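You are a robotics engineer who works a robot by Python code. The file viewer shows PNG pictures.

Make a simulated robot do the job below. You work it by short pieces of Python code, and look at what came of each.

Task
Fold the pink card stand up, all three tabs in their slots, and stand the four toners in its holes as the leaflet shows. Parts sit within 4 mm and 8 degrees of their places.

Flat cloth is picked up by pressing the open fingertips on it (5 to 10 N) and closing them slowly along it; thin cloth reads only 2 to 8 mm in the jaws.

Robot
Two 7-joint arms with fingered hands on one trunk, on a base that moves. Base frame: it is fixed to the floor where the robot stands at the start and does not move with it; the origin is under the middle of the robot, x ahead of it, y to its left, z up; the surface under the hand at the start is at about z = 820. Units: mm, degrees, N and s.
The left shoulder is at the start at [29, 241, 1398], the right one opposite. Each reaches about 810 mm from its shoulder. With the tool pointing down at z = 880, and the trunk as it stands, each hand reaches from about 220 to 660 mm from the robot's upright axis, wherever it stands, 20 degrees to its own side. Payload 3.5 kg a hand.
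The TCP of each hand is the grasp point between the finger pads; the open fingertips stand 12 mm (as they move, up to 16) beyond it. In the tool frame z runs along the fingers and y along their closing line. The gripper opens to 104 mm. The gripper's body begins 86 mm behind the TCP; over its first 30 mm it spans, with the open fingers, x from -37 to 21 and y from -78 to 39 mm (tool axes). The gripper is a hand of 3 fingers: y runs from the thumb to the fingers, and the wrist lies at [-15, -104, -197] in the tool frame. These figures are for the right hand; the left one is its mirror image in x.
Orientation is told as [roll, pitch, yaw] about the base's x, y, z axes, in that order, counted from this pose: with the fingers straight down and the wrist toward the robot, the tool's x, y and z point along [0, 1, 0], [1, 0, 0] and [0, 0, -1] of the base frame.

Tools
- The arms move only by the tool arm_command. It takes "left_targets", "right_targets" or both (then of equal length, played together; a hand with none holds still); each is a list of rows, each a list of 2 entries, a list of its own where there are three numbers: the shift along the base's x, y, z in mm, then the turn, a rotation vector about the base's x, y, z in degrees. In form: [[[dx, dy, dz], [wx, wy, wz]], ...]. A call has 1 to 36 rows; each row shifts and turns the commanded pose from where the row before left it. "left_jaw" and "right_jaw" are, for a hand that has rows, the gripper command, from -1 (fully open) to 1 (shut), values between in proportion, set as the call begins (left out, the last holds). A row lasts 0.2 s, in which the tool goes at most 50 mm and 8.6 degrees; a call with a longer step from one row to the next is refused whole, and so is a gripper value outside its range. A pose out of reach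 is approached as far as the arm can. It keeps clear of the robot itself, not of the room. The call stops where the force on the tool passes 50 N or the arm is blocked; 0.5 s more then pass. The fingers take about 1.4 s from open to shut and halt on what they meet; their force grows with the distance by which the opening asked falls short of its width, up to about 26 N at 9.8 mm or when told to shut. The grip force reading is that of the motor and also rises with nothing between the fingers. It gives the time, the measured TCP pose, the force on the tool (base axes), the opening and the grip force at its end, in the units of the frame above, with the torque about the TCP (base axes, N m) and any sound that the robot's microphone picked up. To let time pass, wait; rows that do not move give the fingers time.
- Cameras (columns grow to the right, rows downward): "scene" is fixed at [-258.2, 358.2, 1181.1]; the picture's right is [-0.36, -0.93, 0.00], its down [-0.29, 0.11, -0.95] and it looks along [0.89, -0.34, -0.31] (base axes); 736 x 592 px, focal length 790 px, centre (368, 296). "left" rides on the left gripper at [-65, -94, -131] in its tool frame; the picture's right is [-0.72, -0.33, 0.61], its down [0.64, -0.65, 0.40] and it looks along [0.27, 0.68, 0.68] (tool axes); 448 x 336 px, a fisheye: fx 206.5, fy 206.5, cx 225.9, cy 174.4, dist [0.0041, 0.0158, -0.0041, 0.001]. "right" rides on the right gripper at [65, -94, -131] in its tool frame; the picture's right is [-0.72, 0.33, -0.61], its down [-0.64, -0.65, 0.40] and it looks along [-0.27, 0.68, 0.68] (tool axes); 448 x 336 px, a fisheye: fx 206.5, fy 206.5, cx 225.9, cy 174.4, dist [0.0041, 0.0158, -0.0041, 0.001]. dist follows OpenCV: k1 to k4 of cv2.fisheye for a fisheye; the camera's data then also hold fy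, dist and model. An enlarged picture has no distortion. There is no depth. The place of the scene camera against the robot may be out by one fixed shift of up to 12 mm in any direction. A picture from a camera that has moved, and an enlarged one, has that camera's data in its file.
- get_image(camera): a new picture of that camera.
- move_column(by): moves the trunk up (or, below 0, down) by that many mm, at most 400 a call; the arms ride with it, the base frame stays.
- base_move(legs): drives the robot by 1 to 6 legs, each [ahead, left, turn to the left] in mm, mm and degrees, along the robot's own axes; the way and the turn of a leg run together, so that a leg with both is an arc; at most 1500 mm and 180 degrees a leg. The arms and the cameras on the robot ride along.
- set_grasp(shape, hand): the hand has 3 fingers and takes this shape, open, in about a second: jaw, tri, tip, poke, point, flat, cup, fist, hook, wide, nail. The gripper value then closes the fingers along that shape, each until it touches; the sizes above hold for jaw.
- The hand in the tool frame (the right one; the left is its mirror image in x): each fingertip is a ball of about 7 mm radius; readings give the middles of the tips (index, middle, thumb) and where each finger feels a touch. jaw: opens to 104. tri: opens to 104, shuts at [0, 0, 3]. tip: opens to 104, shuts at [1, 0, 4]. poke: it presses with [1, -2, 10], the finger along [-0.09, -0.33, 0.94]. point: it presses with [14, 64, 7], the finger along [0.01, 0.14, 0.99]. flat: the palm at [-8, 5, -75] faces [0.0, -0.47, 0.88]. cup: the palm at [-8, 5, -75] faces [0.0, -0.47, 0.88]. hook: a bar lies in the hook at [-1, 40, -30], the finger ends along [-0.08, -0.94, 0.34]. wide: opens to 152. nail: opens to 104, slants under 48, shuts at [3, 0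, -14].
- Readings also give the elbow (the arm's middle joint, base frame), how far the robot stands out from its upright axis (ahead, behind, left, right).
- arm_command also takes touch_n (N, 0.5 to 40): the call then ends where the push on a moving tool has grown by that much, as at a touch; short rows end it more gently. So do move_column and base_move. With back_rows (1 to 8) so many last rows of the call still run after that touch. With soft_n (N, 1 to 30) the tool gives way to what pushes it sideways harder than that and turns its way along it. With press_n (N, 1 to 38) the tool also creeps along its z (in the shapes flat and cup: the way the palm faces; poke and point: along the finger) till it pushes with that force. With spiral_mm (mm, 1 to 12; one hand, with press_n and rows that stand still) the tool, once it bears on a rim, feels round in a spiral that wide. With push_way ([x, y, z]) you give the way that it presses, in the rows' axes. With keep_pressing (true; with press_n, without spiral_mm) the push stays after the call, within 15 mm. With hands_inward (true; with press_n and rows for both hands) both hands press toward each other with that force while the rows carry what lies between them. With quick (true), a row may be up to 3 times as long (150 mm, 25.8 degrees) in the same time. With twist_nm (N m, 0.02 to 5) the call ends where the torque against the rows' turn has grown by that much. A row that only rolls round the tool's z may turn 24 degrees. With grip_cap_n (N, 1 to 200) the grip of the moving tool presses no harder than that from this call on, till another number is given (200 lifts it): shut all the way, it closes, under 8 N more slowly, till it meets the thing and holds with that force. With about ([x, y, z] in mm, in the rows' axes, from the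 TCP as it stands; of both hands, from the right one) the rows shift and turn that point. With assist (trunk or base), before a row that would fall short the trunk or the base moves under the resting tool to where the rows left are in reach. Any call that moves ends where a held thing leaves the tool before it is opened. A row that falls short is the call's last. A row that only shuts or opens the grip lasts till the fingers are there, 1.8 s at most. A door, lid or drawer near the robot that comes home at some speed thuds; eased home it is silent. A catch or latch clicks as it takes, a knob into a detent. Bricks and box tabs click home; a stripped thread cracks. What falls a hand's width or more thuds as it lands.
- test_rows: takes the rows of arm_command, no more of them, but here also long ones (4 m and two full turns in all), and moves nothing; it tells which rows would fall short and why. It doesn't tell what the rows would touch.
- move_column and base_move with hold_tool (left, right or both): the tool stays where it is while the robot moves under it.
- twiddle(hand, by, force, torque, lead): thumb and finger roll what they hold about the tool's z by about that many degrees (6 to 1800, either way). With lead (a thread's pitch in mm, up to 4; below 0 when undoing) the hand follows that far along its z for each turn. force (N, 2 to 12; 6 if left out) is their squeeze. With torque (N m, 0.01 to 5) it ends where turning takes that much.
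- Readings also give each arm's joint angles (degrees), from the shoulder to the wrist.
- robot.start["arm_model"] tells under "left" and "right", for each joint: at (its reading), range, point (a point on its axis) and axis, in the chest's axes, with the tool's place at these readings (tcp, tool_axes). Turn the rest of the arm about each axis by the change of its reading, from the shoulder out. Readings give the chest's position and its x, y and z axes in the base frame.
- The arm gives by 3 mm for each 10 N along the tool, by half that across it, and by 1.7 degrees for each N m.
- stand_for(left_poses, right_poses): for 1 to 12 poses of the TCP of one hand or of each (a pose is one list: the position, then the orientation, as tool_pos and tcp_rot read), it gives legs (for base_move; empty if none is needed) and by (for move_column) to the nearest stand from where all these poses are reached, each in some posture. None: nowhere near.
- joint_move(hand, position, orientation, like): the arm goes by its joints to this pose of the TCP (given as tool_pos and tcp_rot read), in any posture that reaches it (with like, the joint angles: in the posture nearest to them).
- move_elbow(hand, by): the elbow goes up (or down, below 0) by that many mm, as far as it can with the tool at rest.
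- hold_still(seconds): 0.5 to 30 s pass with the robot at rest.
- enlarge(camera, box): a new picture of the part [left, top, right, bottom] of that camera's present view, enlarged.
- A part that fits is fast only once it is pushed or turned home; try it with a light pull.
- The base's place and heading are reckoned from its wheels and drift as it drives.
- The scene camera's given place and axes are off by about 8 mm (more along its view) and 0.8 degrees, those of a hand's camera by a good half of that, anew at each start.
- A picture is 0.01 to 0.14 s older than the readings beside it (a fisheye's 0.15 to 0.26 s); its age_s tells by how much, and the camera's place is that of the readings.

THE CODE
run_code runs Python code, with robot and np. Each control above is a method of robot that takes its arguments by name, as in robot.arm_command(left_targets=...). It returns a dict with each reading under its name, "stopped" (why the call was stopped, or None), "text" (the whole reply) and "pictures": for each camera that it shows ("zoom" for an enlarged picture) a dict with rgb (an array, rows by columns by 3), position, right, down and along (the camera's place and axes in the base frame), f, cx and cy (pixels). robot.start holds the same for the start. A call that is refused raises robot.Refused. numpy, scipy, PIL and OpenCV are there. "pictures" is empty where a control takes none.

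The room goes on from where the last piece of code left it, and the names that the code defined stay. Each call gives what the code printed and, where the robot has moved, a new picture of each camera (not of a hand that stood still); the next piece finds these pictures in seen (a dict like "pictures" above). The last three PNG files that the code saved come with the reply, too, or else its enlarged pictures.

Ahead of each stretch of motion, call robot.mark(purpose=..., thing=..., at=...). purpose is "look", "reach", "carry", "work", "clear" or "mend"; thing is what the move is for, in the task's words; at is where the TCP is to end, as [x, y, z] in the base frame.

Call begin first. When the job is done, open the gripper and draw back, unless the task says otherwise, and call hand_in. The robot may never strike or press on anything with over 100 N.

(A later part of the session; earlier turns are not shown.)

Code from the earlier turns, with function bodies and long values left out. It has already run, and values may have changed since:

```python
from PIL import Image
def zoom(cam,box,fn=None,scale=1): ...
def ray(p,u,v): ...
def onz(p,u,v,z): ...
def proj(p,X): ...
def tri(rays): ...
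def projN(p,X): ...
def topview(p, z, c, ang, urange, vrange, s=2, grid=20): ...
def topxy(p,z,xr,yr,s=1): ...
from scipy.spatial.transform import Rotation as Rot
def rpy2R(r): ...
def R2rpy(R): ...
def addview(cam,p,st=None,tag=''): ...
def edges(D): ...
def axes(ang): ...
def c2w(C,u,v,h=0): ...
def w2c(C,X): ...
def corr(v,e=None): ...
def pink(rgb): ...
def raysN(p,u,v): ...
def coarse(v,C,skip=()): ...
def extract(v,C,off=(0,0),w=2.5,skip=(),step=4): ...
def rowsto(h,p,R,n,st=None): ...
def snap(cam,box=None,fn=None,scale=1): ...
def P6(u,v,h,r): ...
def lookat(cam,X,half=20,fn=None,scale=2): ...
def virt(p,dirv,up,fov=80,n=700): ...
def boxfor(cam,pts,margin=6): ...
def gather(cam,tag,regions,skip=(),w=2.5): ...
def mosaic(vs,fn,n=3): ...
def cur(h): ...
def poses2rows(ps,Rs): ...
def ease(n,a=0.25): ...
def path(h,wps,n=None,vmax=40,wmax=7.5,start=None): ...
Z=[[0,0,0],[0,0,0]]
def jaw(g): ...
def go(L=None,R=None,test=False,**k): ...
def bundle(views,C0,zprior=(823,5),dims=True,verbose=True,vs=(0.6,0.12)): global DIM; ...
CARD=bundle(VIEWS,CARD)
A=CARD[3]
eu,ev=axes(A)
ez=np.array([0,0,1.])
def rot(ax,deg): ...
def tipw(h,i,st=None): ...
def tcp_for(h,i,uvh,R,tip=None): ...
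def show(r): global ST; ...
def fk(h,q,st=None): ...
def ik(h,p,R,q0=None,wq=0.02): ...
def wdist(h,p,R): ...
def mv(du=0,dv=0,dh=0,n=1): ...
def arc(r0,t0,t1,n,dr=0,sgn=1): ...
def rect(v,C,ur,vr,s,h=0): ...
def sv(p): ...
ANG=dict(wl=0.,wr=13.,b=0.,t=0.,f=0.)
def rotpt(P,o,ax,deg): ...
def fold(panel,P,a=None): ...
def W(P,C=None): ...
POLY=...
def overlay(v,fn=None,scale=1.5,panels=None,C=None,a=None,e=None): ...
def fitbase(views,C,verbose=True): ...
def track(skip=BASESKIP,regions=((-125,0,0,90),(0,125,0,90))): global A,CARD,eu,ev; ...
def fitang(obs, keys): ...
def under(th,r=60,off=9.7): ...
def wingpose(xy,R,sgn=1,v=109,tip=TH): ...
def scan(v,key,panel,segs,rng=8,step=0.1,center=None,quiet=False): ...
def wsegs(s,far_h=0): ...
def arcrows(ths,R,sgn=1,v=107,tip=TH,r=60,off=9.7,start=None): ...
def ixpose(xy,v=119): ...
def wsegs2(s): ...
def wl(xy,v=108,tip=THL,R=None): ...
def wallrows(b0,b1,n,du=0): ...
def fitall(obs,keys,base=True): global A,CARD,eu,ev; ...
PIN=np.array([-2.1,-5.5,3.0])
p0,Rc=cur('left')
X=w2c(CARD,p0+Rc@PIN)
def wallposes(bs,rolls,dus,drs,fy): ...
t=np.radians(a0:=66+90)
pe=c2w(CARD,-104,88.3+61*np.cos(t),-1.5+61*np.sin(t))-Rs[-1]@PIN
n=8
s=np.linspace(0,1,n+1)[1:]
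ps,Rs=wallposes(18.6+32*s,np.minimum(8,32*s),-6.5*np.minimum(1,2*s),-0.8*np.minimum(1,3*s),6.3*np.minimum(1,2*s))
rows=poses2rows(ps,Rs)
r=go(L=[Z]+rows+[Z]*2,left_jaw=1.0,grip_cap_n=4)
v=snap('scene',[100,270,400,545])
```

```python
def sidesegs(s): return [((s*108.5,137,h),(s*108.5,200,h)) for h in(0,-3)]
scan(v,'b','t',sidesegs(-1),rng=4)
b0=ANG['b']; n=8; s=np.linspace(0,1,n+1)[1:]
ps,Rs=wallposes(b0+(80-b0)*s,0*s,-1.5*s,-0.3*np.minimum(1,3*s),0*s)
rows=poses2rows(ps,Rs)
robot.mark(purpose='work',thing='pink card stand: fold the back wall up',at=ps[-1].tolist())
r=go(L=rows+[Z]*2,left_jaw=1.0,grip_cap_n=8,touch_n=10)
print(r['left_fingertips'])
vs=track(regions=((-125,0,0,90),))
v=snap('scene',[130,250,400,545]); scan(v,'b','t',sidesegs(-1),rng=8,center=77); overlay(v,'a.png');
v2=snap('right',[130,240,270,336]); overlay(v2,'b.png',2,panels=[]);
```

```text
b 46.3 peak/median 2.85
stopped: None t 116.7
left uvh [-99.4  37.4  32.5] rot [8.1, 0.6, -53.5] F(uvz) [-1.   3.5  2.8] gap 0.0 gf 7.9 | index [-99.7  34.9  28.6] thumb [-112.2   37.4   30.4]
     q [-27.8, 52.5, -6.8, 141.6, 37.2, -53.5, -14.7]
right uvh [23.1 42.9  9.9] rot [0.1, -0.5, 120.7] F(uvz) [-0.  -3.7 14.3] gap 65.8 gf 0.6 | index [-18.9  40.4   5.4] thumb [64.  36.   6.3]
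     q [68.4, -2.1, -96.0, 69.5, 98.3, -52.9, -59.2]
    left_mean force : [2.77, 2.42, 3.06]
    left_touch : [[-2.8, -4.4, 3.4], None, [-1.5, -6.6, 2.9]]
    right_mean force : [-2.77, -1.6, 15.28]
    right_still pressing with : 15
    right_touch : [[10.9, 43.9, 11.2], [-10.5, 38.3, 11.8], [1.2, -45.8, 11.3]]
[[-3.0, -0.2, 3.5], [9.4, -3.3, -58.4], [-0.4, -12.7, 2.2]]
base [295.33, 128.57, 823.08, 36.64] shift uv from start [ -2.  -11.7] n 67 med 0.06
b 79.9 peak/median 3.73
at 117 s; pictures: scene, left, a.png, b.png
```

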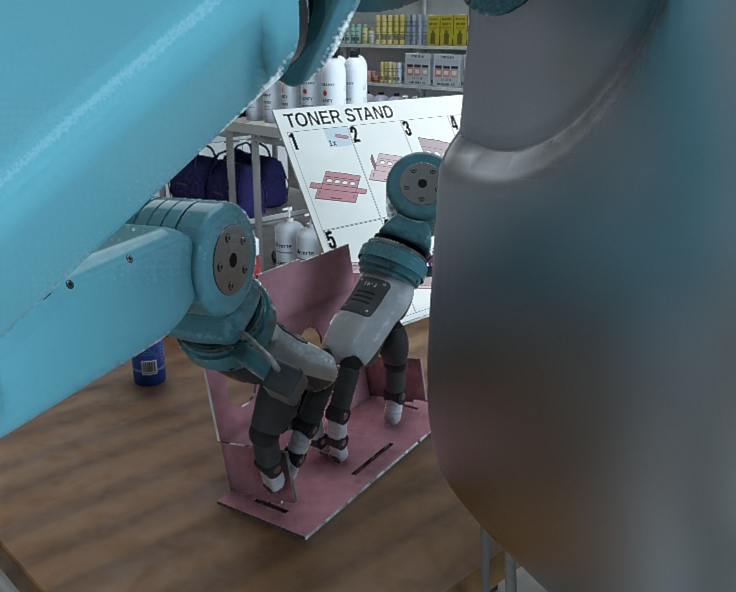

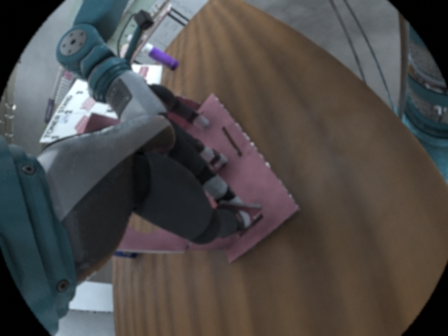

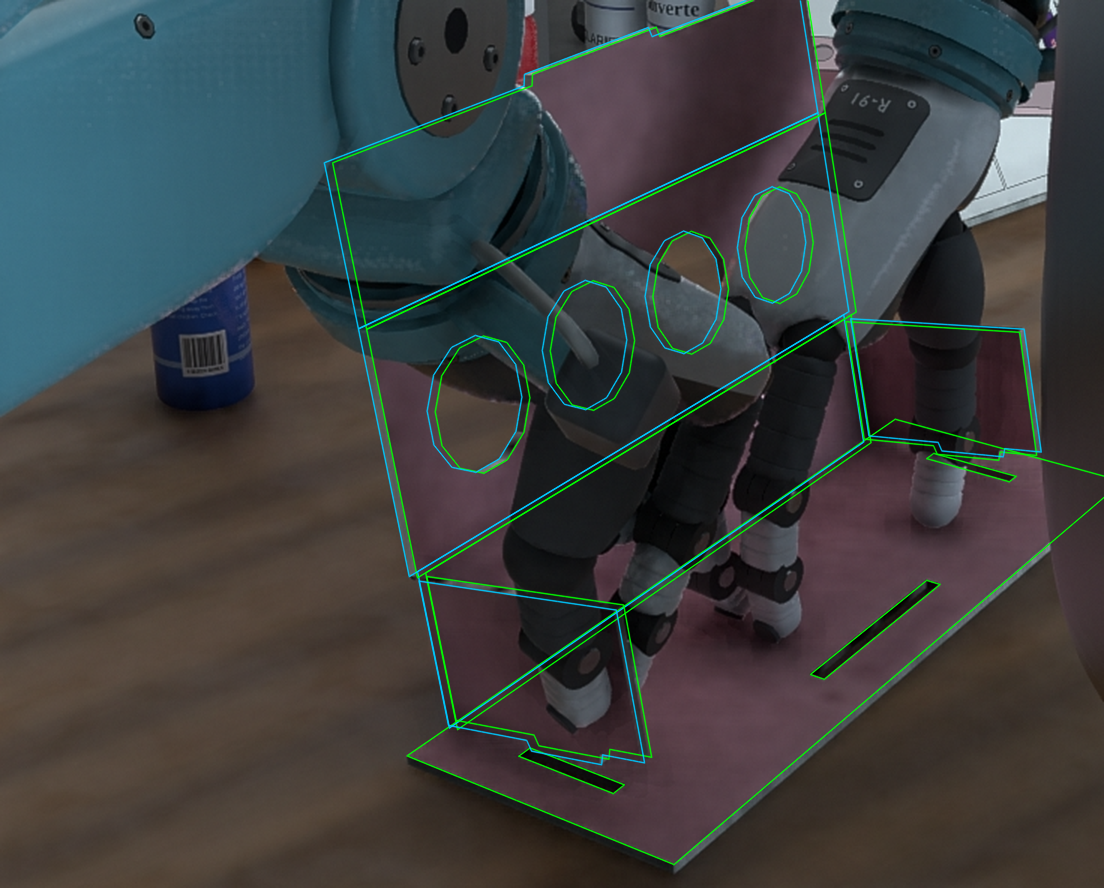

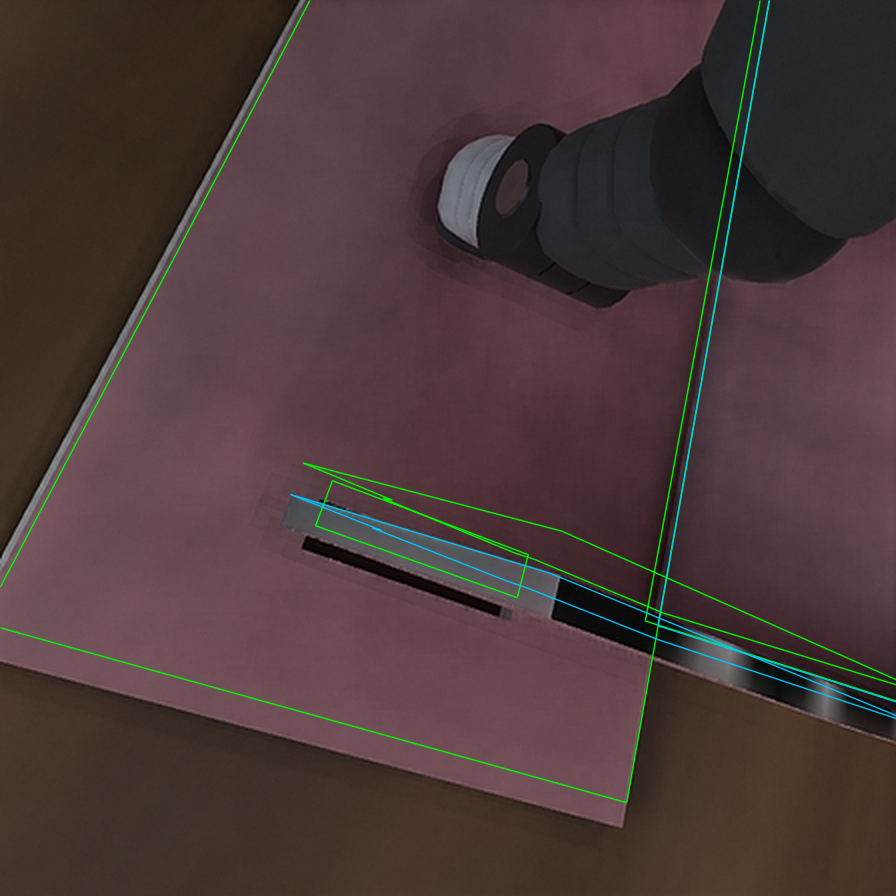

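```python
va=snap('scene',[205,425,320,530]); overlay(va,'a.png',panels=['wl','base'])
vb_=snap('scene',[360,345,435,420]); overlay(vb_,'b.png',panels=['wr','base'])
vc=snap('left',[215,180,300,270],'c.png',2)
def endsegs(s): return [((s*173.5,92,h),(s*173.5,131,h)) for h in(0,-3)]
keep=dict(ANG)
scan(va,'wl','wl',endsegs(-1),rng=5,step=0.05); scan(vb_,'wr','wr',endsegs(1),rng=5,step=0.05)
```

```text
wl 89.25 peak/median 2.94
wr 90.45 peak/median 4.22
at 117 s; pictures: a.png, b.png, c.png
```

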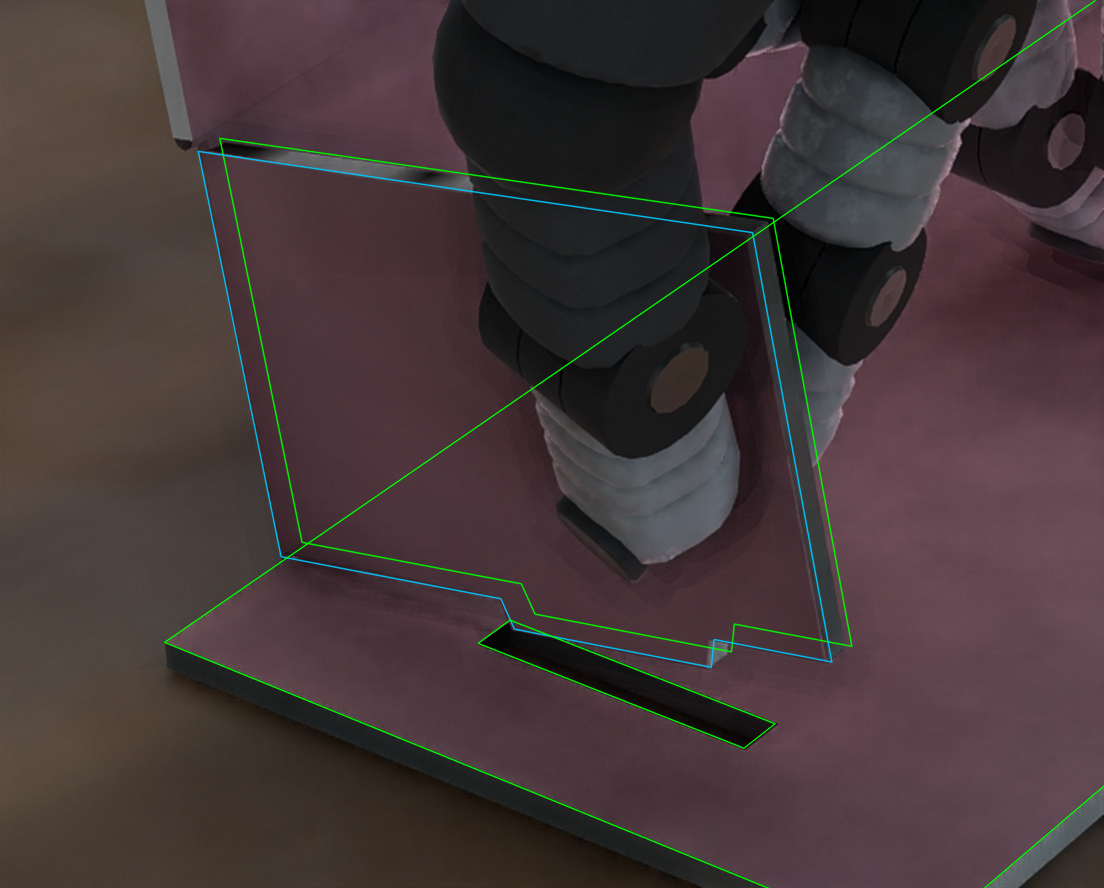

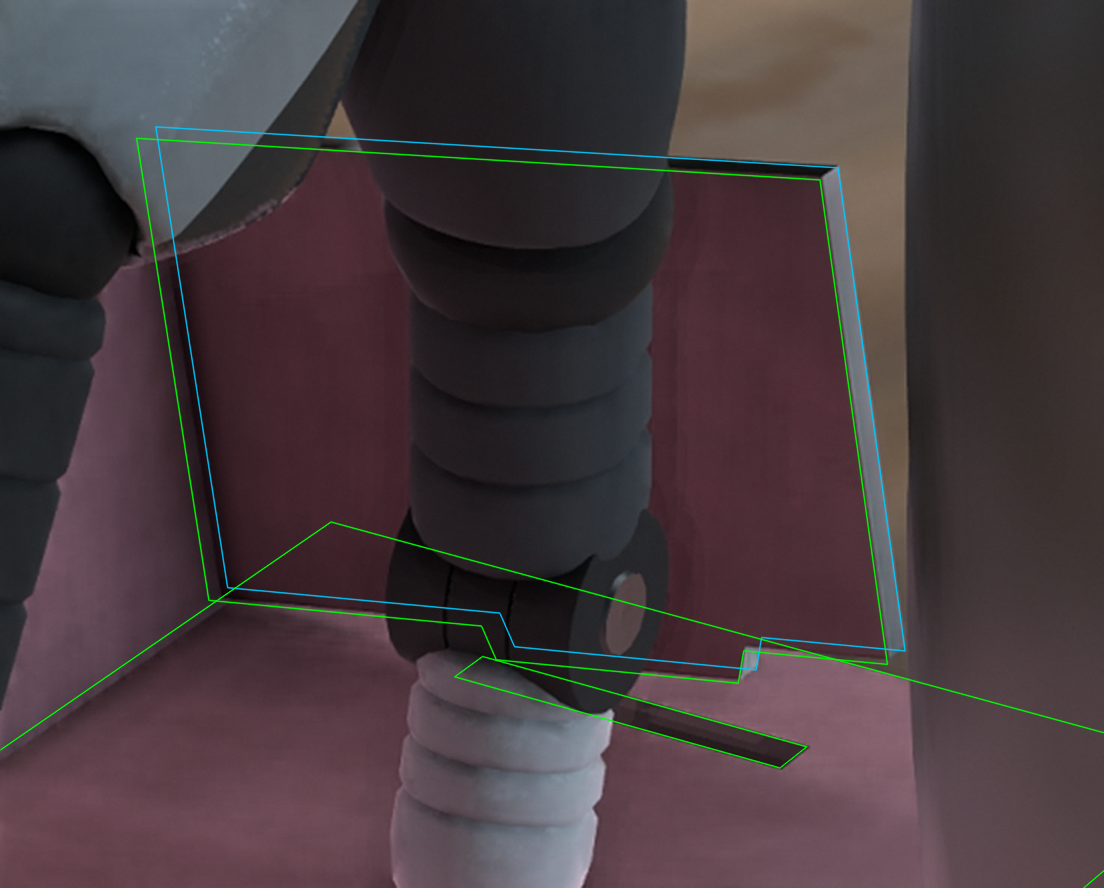

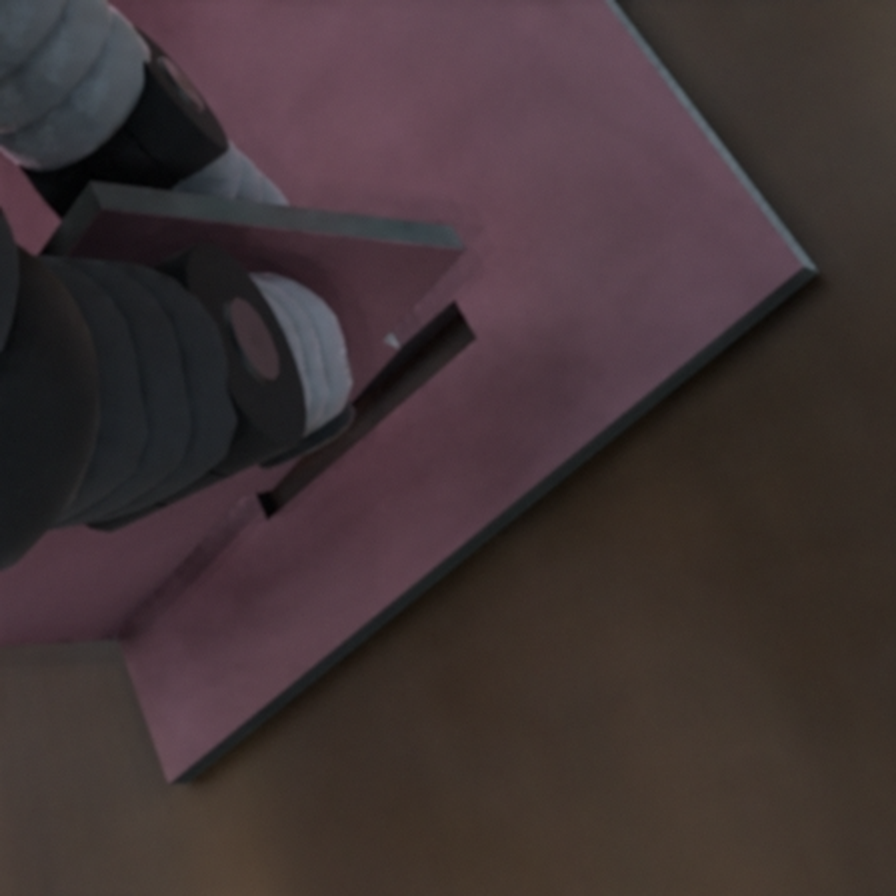

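```python
b0=ANG['b']; n=7; s=np.linspace(0,1,n+1)[1:]
ps,Rs=wallposes(b0+(92-b0)*s,0*s,0.6*np.minimum(1,3*s),0*s,0*s)
rows=poses2rows(ps,Rs)
robot.mark(purpose='work',thing='pink card stand: side tabs into their slots',at=ps[-1].tolist())
r=go(L=rows+[Z]*2,touch_n=7)
print(r['text'][-400:])
ANG.update(wl=90,wr=90)
va=snap('scene',[205,425,320,530]); scan(va,'b','wl',endsegs(-1),rng=6,center=87,step=0.05); overlay(va,'a.png',panels=[])
vb_=snap('scene',[360,345,435,420]); overlay(vb_,'b.png',panels=[]);
```

```text
stopped: stopped in row 8 (left hand): the force on the tool changed by as much as was asked; the commanded pose now lies on the row's line, as far along as the tool got t 118.9
left uvh [-98.6  32.5  25.7] rot [8.4, 0.5, -53.4] F(uvz) [-1.6  2.2  1.8] gap 0.0 gf 8.0 | index [-98.8  30.1  21.8] thumb [-111.3   32.5   23.6]
     q [-28.2, 51.3, -8.0, 140.8, 35.2, -52.7, -15.2]
right uvh [23.  42.9  9.9] rot [0.1, -0.5, 120.7] F(uvz) [-0.  -3.1 14.4] gap 65.8 gf 0.8 | index [-18.9  40.4   5.4] thumb [64.7 37.4  7.3]
     q [68.4, -2.1, -96.0, 69.5, 98.3, -52.9, -59.2]
    left_touch : [[-3.4, -4.7, 2.9], None, [-0.3, -7.4, 2.9]]
    right_still pressing with : 15
    right_touch : [[10.8, 44.1, 11.5], [-10.2, 38.8, 11.3], [1.4, -46.2, 10.9]]
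    heard : click, click
    stopped in row 8 (left hand) : the force on the tool changed by as much as was asked; the commanded pose now lies on the row's line, as far along as the tool got
p): [-342.0, 412.0]
robot x, y, heading: [0.7, -1.2, 0.2]
stands out: [468.0, 240.0, 550.0, 295.0]
chest position: [34.5, -1.0, 1247.5]
chest axes: [[0.9954, 0.0, -0.0957], [0.0, 1.0, 0.0003], [0.0957, -0.0003, 0.9954]]
heard: click, click
stopped in row 8 (left hand): the force on the tool changed by as much as was asked; the commanded pose now lies on the row's line, as far along as the tool got
b 86.15 peak/median 1.66
at 119 s; pictures: scene, left, a.png, b.png
```

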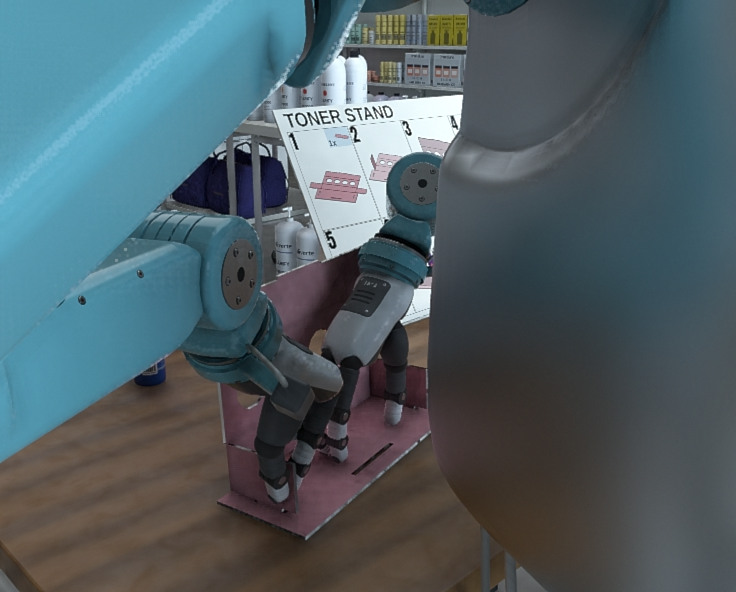

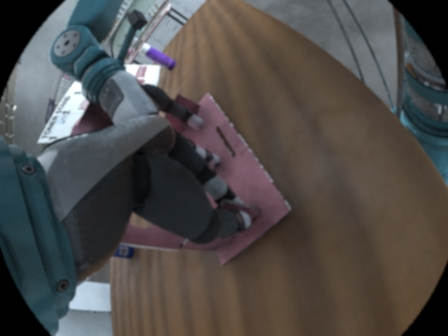

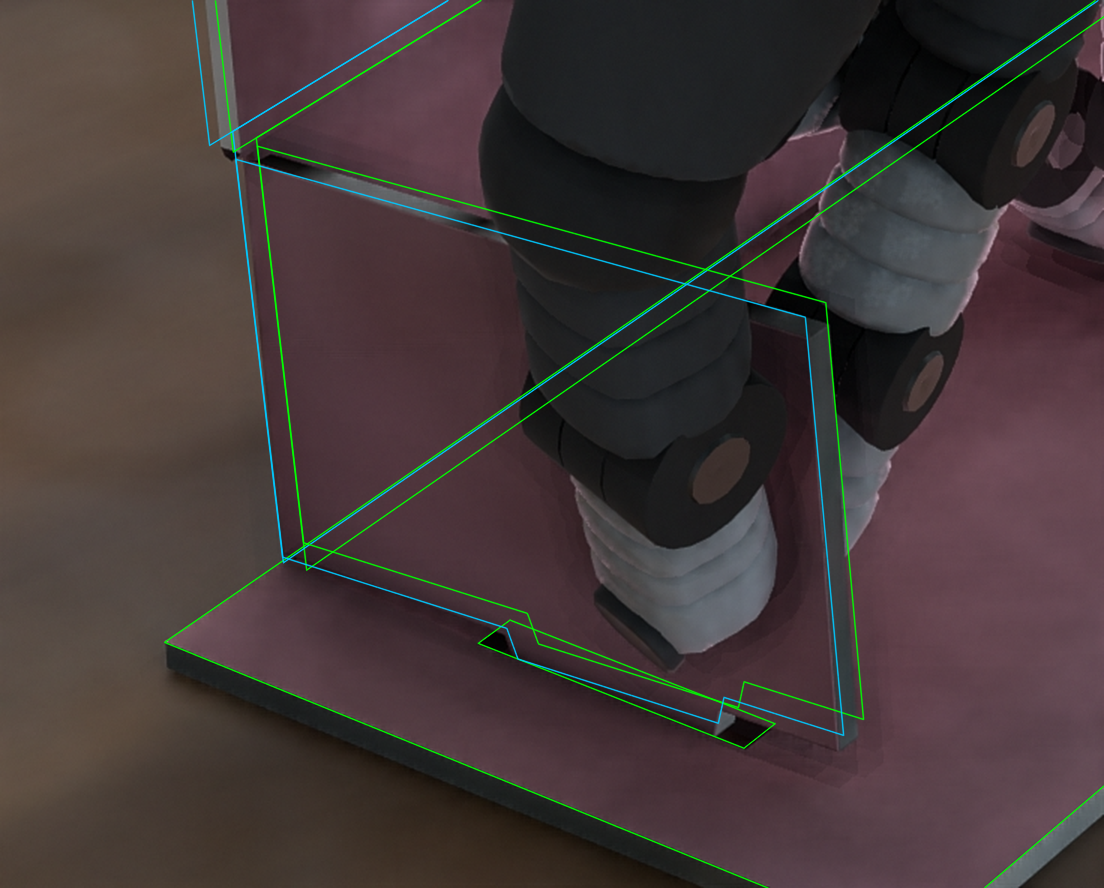

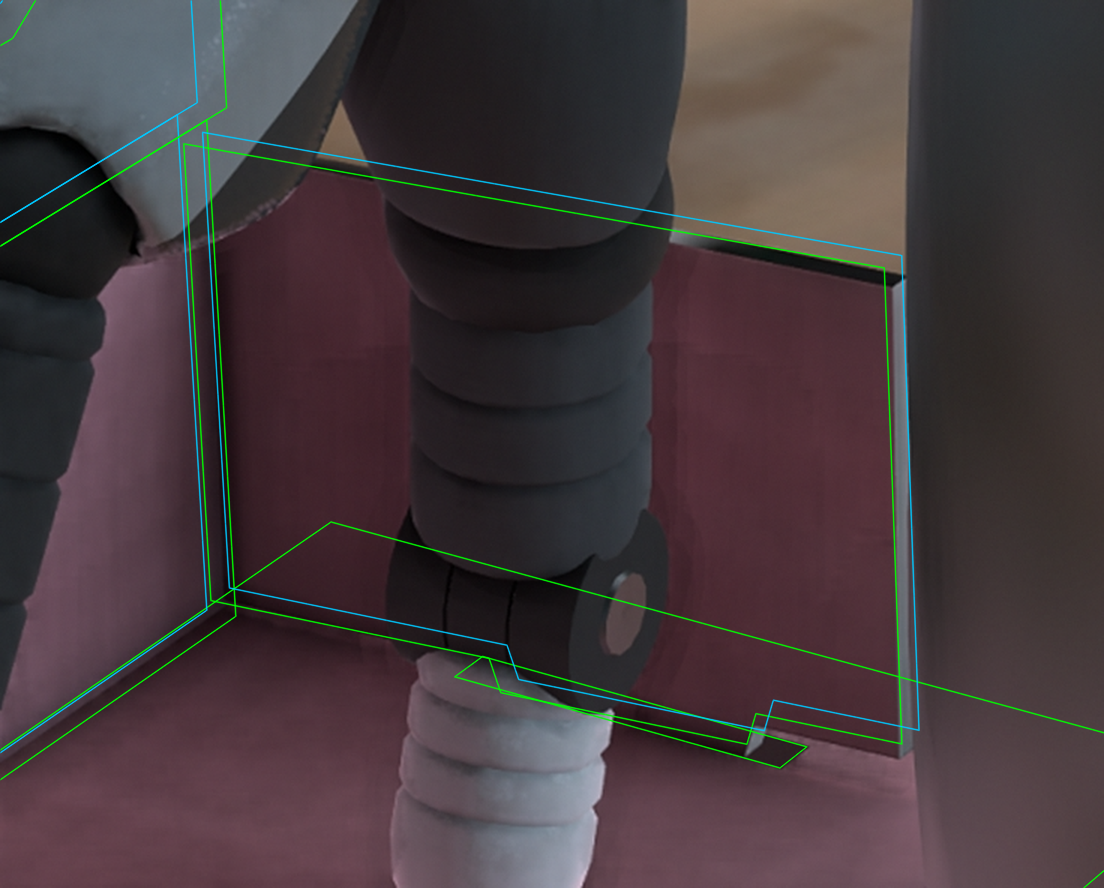

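```python
robot.mark(purpose='work',thing='pink card stand: side tabs home',at=(cur('left')[0]-4*ez).tolist())
r=go(L=mv(-0.3,-2,-4.5,n=4)+[Z]*2,left_jaw=1.0,grip_cap_n=14)
def topsegs(s): return [((s*110,132.6,h),(s*130,132.6,h)) for h in(0,-3)]+[((s*166,132.6,h),(s*173,132.6,h)) for h in(0,-3)]
va=snap('scene',[205,425,320,530]); scan(va,'b','wl',topsegs(-1),rng=4,center=89,step=0.05); overlay(va,'a.png',panels=['wl','base']);
```

```text
stopped: None t 120.1
left uvh [-97.7  32.6  23.8] rot [8.5, 0.5, -53.3] F(uvz) [-1.4  4.3  9.1] gap 0.0 gf 14.3 | index [-99.   30.9  21.3] thumb [-110.5   32.9   20.8]
     q [-28.4, 51.1, -8.3, 140.8, 34.6, -52.5, -15.3]
right uvh [23.  42.8  9.9] rot [0.0, -0.5, 120.7] F(uvz) [-1.2 -2.1 14.3] gap 65.7 gf 0.3 | index [-19.   40.4   5.4] thumb [64.6 37.3  7.3]
     q [68.4, -2.1, -96.0, 69.5, 98.3, -52.9, -59.3]
    left_mean force : [1.6, 3.63, 8.88]
    left_touch : [[-2.1, -5.3, 3.1], None, [-0.3, -7.5, 2.8]]
    right_mean force : [-2.71, -1.48, 14.96]
    right_still pressing with : 15
    right_touch : [[11.5, 44.2, 11.6], [-10.2, 39.6, 10.7], [0.8, -45.6, 11.2]]
b 88.0 peak/median 2.02
at 120 s; pictures: scene, a.png
```

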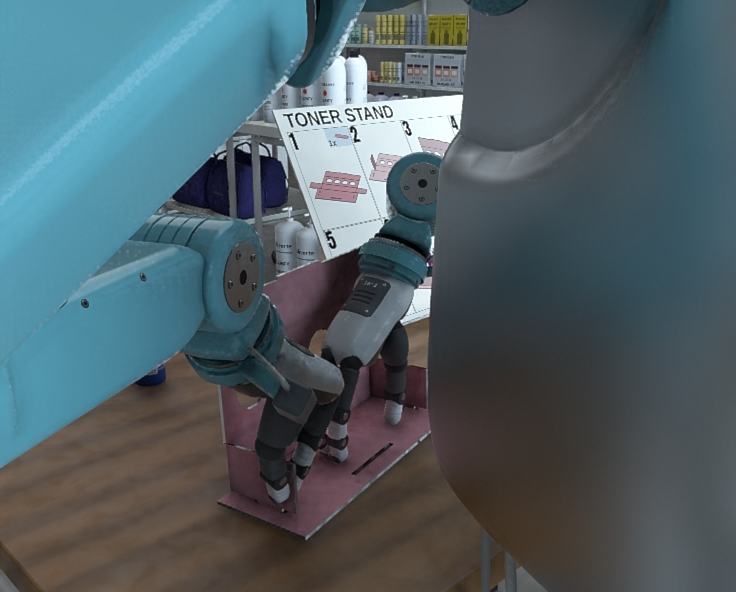

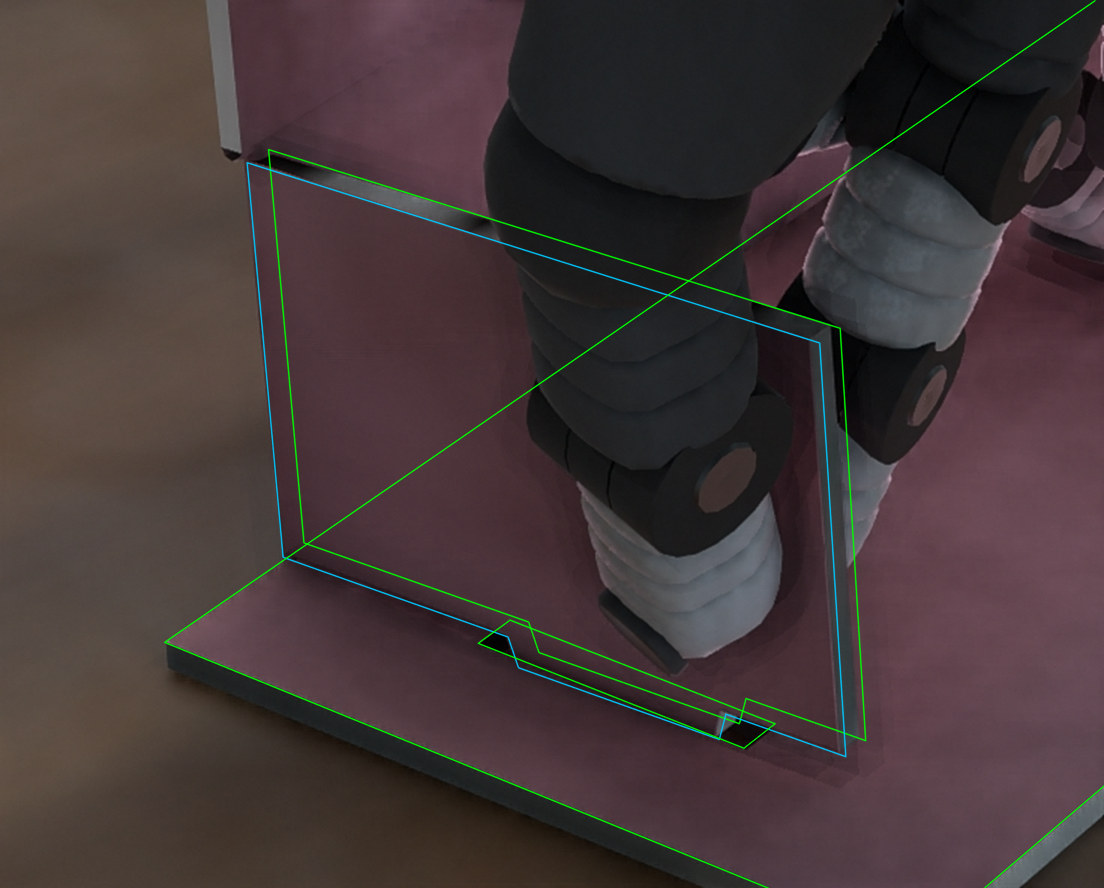

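```python
va=snap('scene',[248,485,305,525]); overlay(va,'a.png',panels=['x'][:0] or None) if False else Image.fromarray(np.clip(va['rgb']*1.8,0,255).astype(np.uint8)).resize((1104,888),Image.LANCZOS).save('a.png')
def bright(v,fn,k=1.8,s=2): Image.fromarray(np.clip(v['rgb']*k,0,255).astype(np.uint8)).resize((int(v['rgb'].shape[1]*s),int(v['rgb'].shape[0]*s)),Image.LANCZOS).save(fn)
vb_=snap('right',[155,285,235,336]); bright(vb_,'b.png')
vc=snap('left',[225,195,280,250]); bright(vc,'c.png')
```

```text
at 120 s; pictures: a.png, b.png, c.png
```

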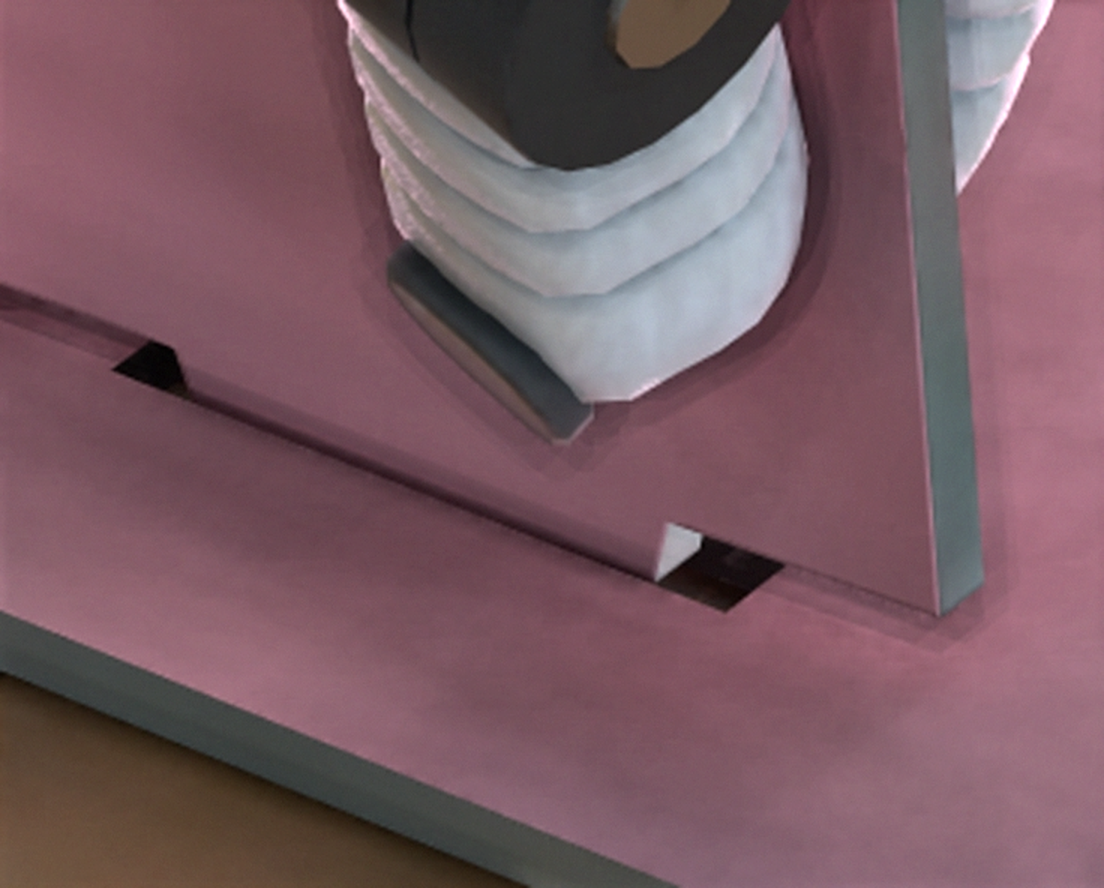

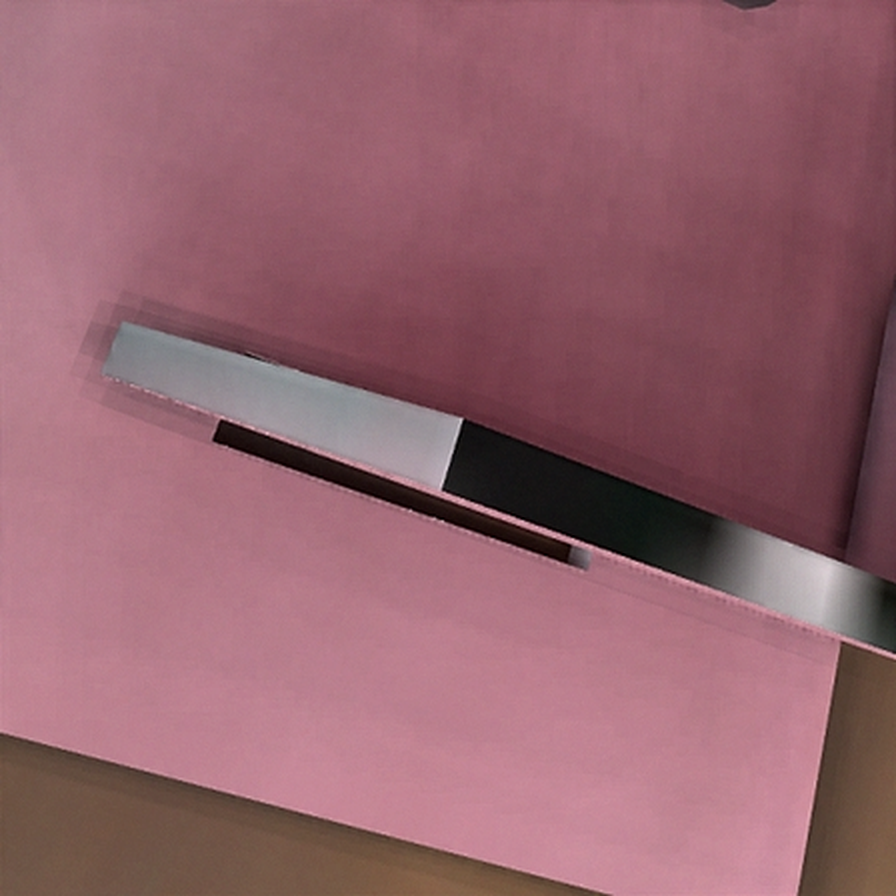

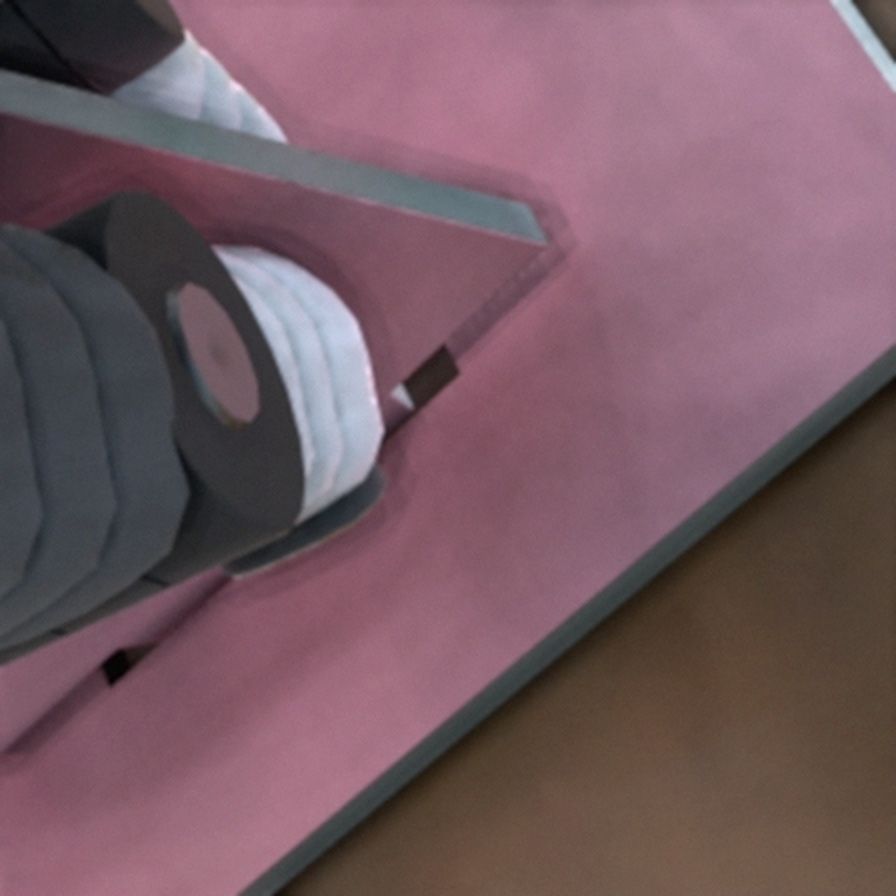

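```python
p0,Rc=cur('left')
RL0=rpy2R([0,0,A-90])
pH=c2w(CARD,-165,45,62); RH=rot(ev,-15)@RL0
robot.mark(purpose='clear',thing='pink card stand: left side flap',at=pH.tolist())
r=go(L=mv(-1,1,3,n=1)+[Z],left_jaw=jaw(22),grip_cap_n=200)
p0,Rc=cur('left')
Lr=path('left',[(p0+22*ez-3*eu,None),(p0+40*ez-14*eu+4*ev,rot(eu,-5)@Rc),(pH,RH)],n=7)
go(L=Lr,test=True)
r=go(L=Lr,touch_n=None) if False else go(L=Lr)
vs=track(regions=((-125,0,0,90),))
va=snap('scene',[195,400,320,535]); scan(va,'b','wl',topsegs(-1),rng=4,center=88,step=0.05); overlay(va,'a.png',panels=['wl','base','t']);
```

```text
stopped: None t 121.0
left uvh [-100.2   30.7   22.9] rot [8.2, 0.7, -53.4] F(uvz) [-0.9 -0.1  0.1] gap 3.2 gf 0.1 | index [-94.   30.2  18.2] thumb [-117.8   31.4   20.5]
     q [-28.8, 51.3, -8.1, 140.5, 35.1, -52.0, -15.4]
right uvh [23.2 42.9  9.9] rot [0.0, -0.5, 120.7] F(uvz) [-0.4 -3.2 13.4] gap 65.8 gf 0.3 | index [-18.8  40.5   5.4] thumb [64.8 37.4  7.3]
     q [68.4, -2.1, -96.0, 69.5, 98.3, -52.9, -59.2]
    right_still pressing with : 15
    right_touch : [[11.4, 44.4, 10.1], [-9.8, 39.2, 11.5], [0.7, -46.5, 10.7]]
left hand would fall short: row 2 (row 2: joint 4 at its end (1 is at the shoulder); short by 9.0 mm and 1.0 degrees; another posture of the arm reaches the last pose; with assist the robot looks for a place from which the rows are in reach)
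left fingertips at the last pose, as now bent (base frame): [[241.0, 279.0, 882.0], [231.0, 308.0, 938.0], [224.0, 302.0, 877.0]]
stopped: None t 122.5
left uvh [-103.9   33.1   45.8] rot [7.0, 0.4, -53.4] F(uvz) [ 0.8 -0.5  0. ] gap 21.1 gf 0.0 | index [-85.5  33.6  41.3] thumb [-122.3   33.3   42.5]
     q [-29.8, 54.8, -3.9, 143.7, 39.8, -53.6, -13.1]
right uvh [23.2 42.9  9.9] rot [0.0, -0.5, 120.7] F(uvz) [ 0.3 -3.6 14.3] gap 65.8 gf 0.3 | index [-18.8  40.5   5.4] thumb [64.8 37.4  7.3]
     q [68.4, -2.1, -96.0, 69.5, 98.3, -52.9, -59.2]
    left hand out of reach, approached as far as the arm can : row 2 (row 2: joint 4 at its end (1 is at the shoulder); short by 9.0 mm and 1.0 degrees)
    right_still pressing with : 15
    right_touch : [[11.4, 44.0, 10.9], [-9.6, 39.1, 11.3], [0.6, -46.5, 11.6]]
base [295.39, 128.64, 823.08, 36.64] shift uv from start [ -2.1 -11.6] n 40 med 0.05
b 87.8 peak/median 1.56
at 123 s; pictures: scene, left, a.png
```

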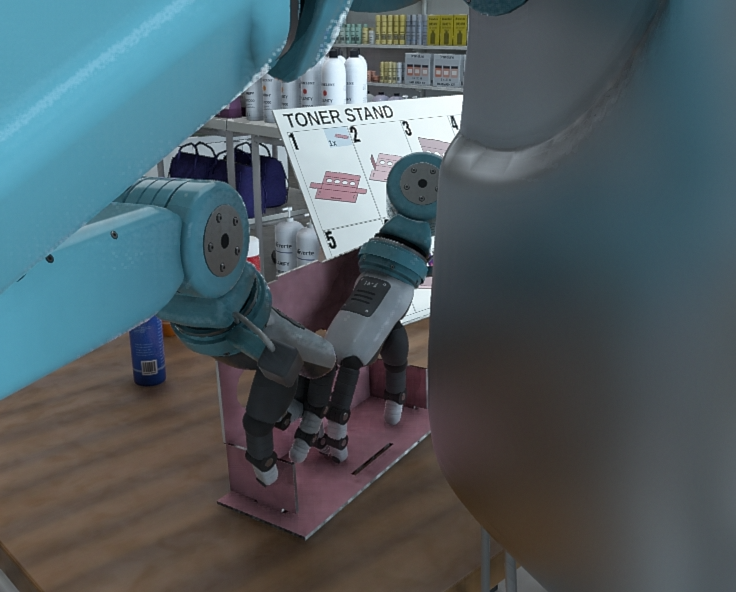

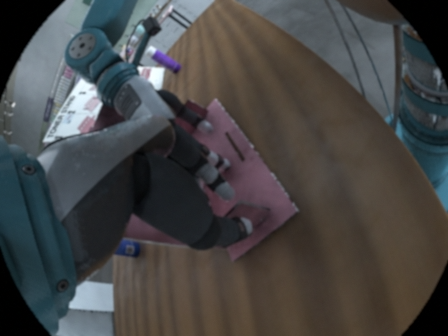

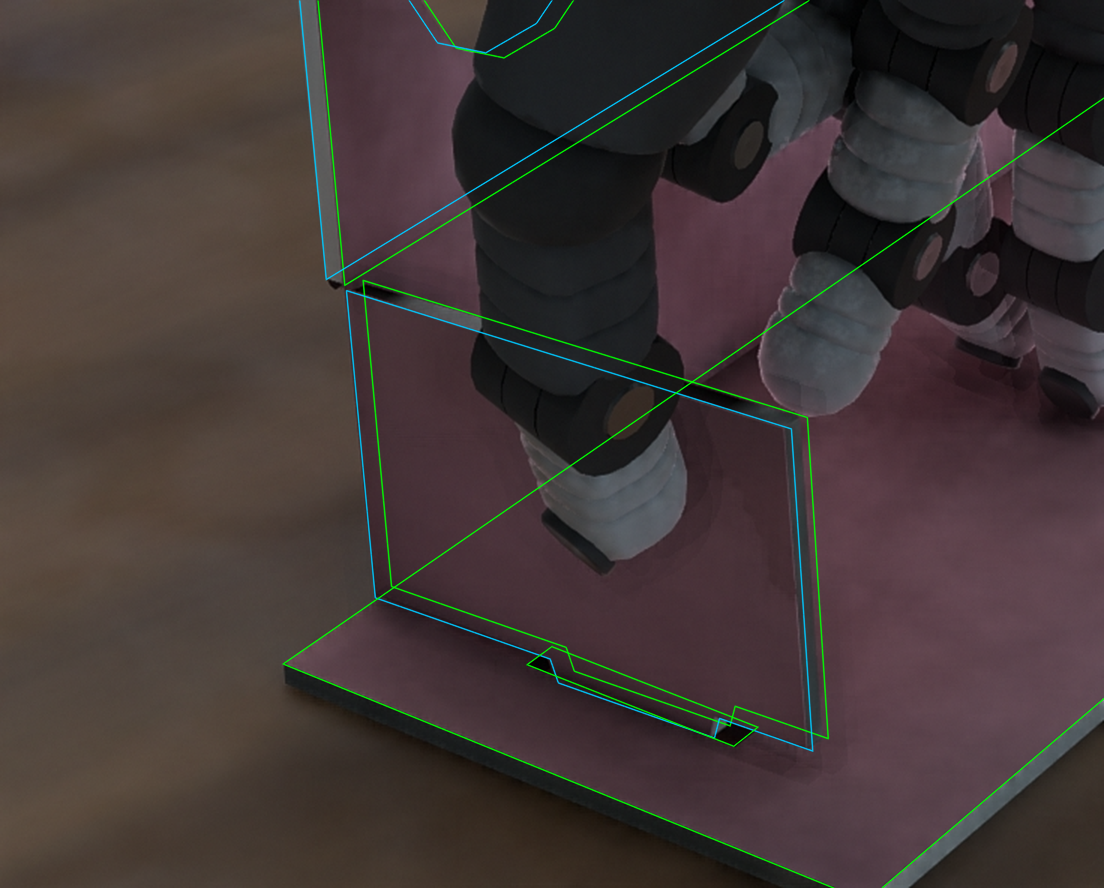

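```python
ANG.update(b=87.7,wl=89.5,wr=90.3,t=0,f=0)
def handpts(h,gap=104):
    g=gap/2+7.5; P=[]
    for x in(6,-11): P+=[(x,g,3.5,7),(x,g+5,-12,7.5),(x,max(g+3,35),-35,8.5),(x,(max(g,35)+30)/2+3,-57,8.5),(x,28,-80,10)]
    P+=[(0,-g,2,8.2),(0,-g-2,-17,9),(0,-(g+50)/2,-45,12),(0,-48,-70,15)]
    P+=[(-8,y,-102,24) for y in(-55,-25,10)]+[(-12,-80,-150,38),(-15,-104,-197,42),(65,-98,-142,24)]
    P=np.array(P,float)
    if h=='left': P[:,0]*=-1
    return P
def cardpts(a=None):
    out=[]
    for k in POLY:
        q=np.array(POLY[k][0]); us=np.arange(q[:,0].min(),q[:,0].max()+.1,3.); vs=np.arange(q[:,1].min(),q[:,1].max()+.1,3.)
        U,V=np.meshgrid(us,vs); out.append(W(fold(k,np.stack([U.ravel(),V.ravel(),np.full(U.size,-1.5)],1),a)))
    return np.concatenate(out)
from scipy.spatial import cKDTree
def clearance(h,rows,gap=104,pts=None,start=None,extra=None):
    T=cKDTree(cardpts() if pts is None else pts); p,R=start or cur(h); p=p.copy(); H=handpts(h,gap); out=[]
    for d,w in rows:
        m=1e9
        for k in range(3):
            p=p+np.array(d)/3; R=Rot.from_rotvec(np.array(w)/3,degrees=True).as_matrix()@R
            m=min(m,(T.query(p+H[:,:3]@R.T)[0]-H[:,3]-1.5).min())
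        out.append(round(m))
    return out
def Ry(y): return rpy2R([0,0,A+y])
pR0,RRc=cur('right'); startR=(pR0-4.5*ez,RRc)
wpR=[(c2w(CARD,23,38,50),Ry(82)),(c2w(CARD,15,20,125),Ry(62)),(c2w(CARD,2,32,182),Ry(38)),(c2w(CARD,-12,110,194),Ry(12)),(c2w(CARD,-20,164,184),Ry(1)),(c2w(CARD,-20,171,156),Ry(0))]
Rr=path('right',wpR,start=startR); print(len(Rr),clearance('right',Rr,start=startR))
PT=np.array([-14,64,0.])   # middle of the pointing fingertip, left hand
RH=rot(ev,-12)@Ry(-90)
pH=c2w(CARD,-126,47,32)-RH@PT
p0,Rc=cur('left')
Lr=path('left',[(c2w(CARD,-106,38,58),Ry(-90)),(c2w(CARD,-135,46,64),rot(ev,-4)@Ry(-90)),(c2w(CARD,-170,55,48),rot(ev,-9)@Ry(-90)),(pH,RH)],n=10)
print(w2c(CARD,pH),clearance('left',Lr,21))
go(Lr,Rr,test=True)
```

```text
17 [-2, 10, 13, 23, 26, 23, 16, 12, 9, 9, 13, 25, 44, 18, 12, 6, 6]
[-188.6   61.    18.7] [6, 6, 9, 7, 7, 17, 26, 33, 40, 43]
every row is in reach
left fingertips at the last pose, as now bent (base frame): [[243.0, 302.0, 841.0], [231.0, 333.0, 887.0], [221.0, 331.0, 835.0]]
right fingertips at the last pose, as now bent (base frame): [[450.0, 275.0, 973.0], [459.0, 261.0, 974.0], [387.0, 220.0, 975.0]]
at 123 s; pictures: scene
```

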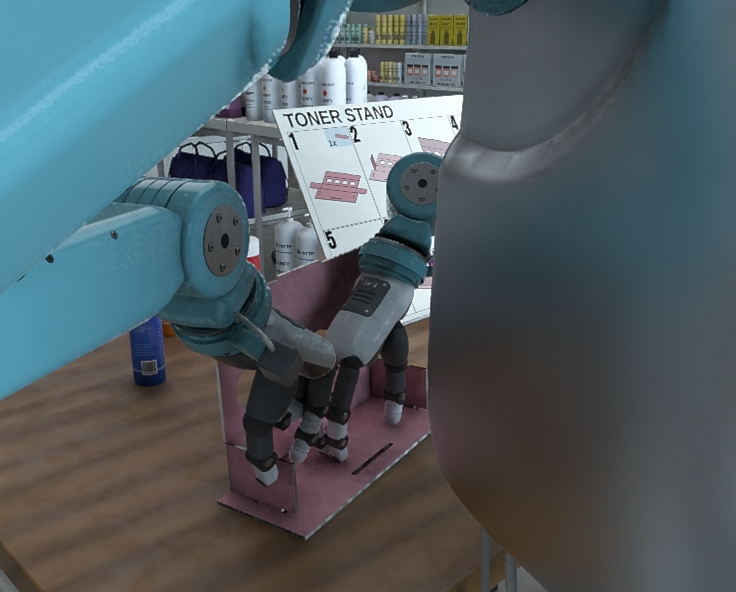

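```python
THJ=np.array([0,-60,2.])
def topthumb(t,r=107,off=9.7,b=None,u=-20):
    b=ANG['b'] if b is None else b; hb=np.radians(b); o=np.array([88.3+46.2*np.cos(hb),-1.5+46.2*np.sin(hb)]); a=np.radians(b+t)
    q=o+r*np.array([np.cos(a),np.sin(a)])+off*np.array([np.sin(a),-np.cos(a)]); return (u,q[0],q[1])
def frontthumb(f,r=34,off=9.7,t=90,u=-20):
    b=ANG['b']; _,v0,h0=topthumb(t,70,0); a=np.radians(b+t+f)
    q=np.array([v0,h0])+r*np.array([np.cos(a),np.sin(a)])+off*np.array([np.sin(a),-np.cos(a)]); return (u,q[0],q[1])
pH=c2w(CARD,-128,47,40)-RH@PT
Lr=path('left',[(c2w(CARD,-106,38,58),Ry(-90)),(c2w(CARD,-135,46,65),rot(ev,-4)@Ry(-90)),(c2w(CARD,-170,55,52),rot(ev,-9)@Ry(-90)),(pH,RH)],n=10)
Rr=path('right',wpR[:4],start=startR,n=13); print(clearance('right',Rr,66,start=startR))
pp=[wpR[3][0],wpR[5][0]]+[c2w(CARD,*topthumb(t))-Ry(0)@THJ for t in(0,20,40,60,80,90)]+[c2w(CARD,*frontthumb(f))-Ry(0)@THJ for f in(20,40,60,80,92)]
RRs=[wpR[3][1]]+[Ry(0)]*(len(pp)-1)
go(Lr+[Z]*3+path('left',[(c2w(CARD,-118,47,7)-RH@PT,RH)],n=2,start=(pH,RH)),Rr+poses2rows(pp,RRs),test=True)
```

```text
[-1, 14, 22, 30, 33, 29, 26, 21, 17, 14, 17, 32, 29]
every row is in reach
left fingertips at the last pose, as now bent (base frame): [[248.0, 295.0, 816.0], [236.0, 326.0, 862.0], [226.0, 324.0, 810.0]]
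right fingertips at the last pose, as now bent (base frame): [[369.0, 215.0, 832.0], [379.0, 200.0, 833.0], [306.0, 160.0, 834.0]]
at 123 s; pictures: scene
```

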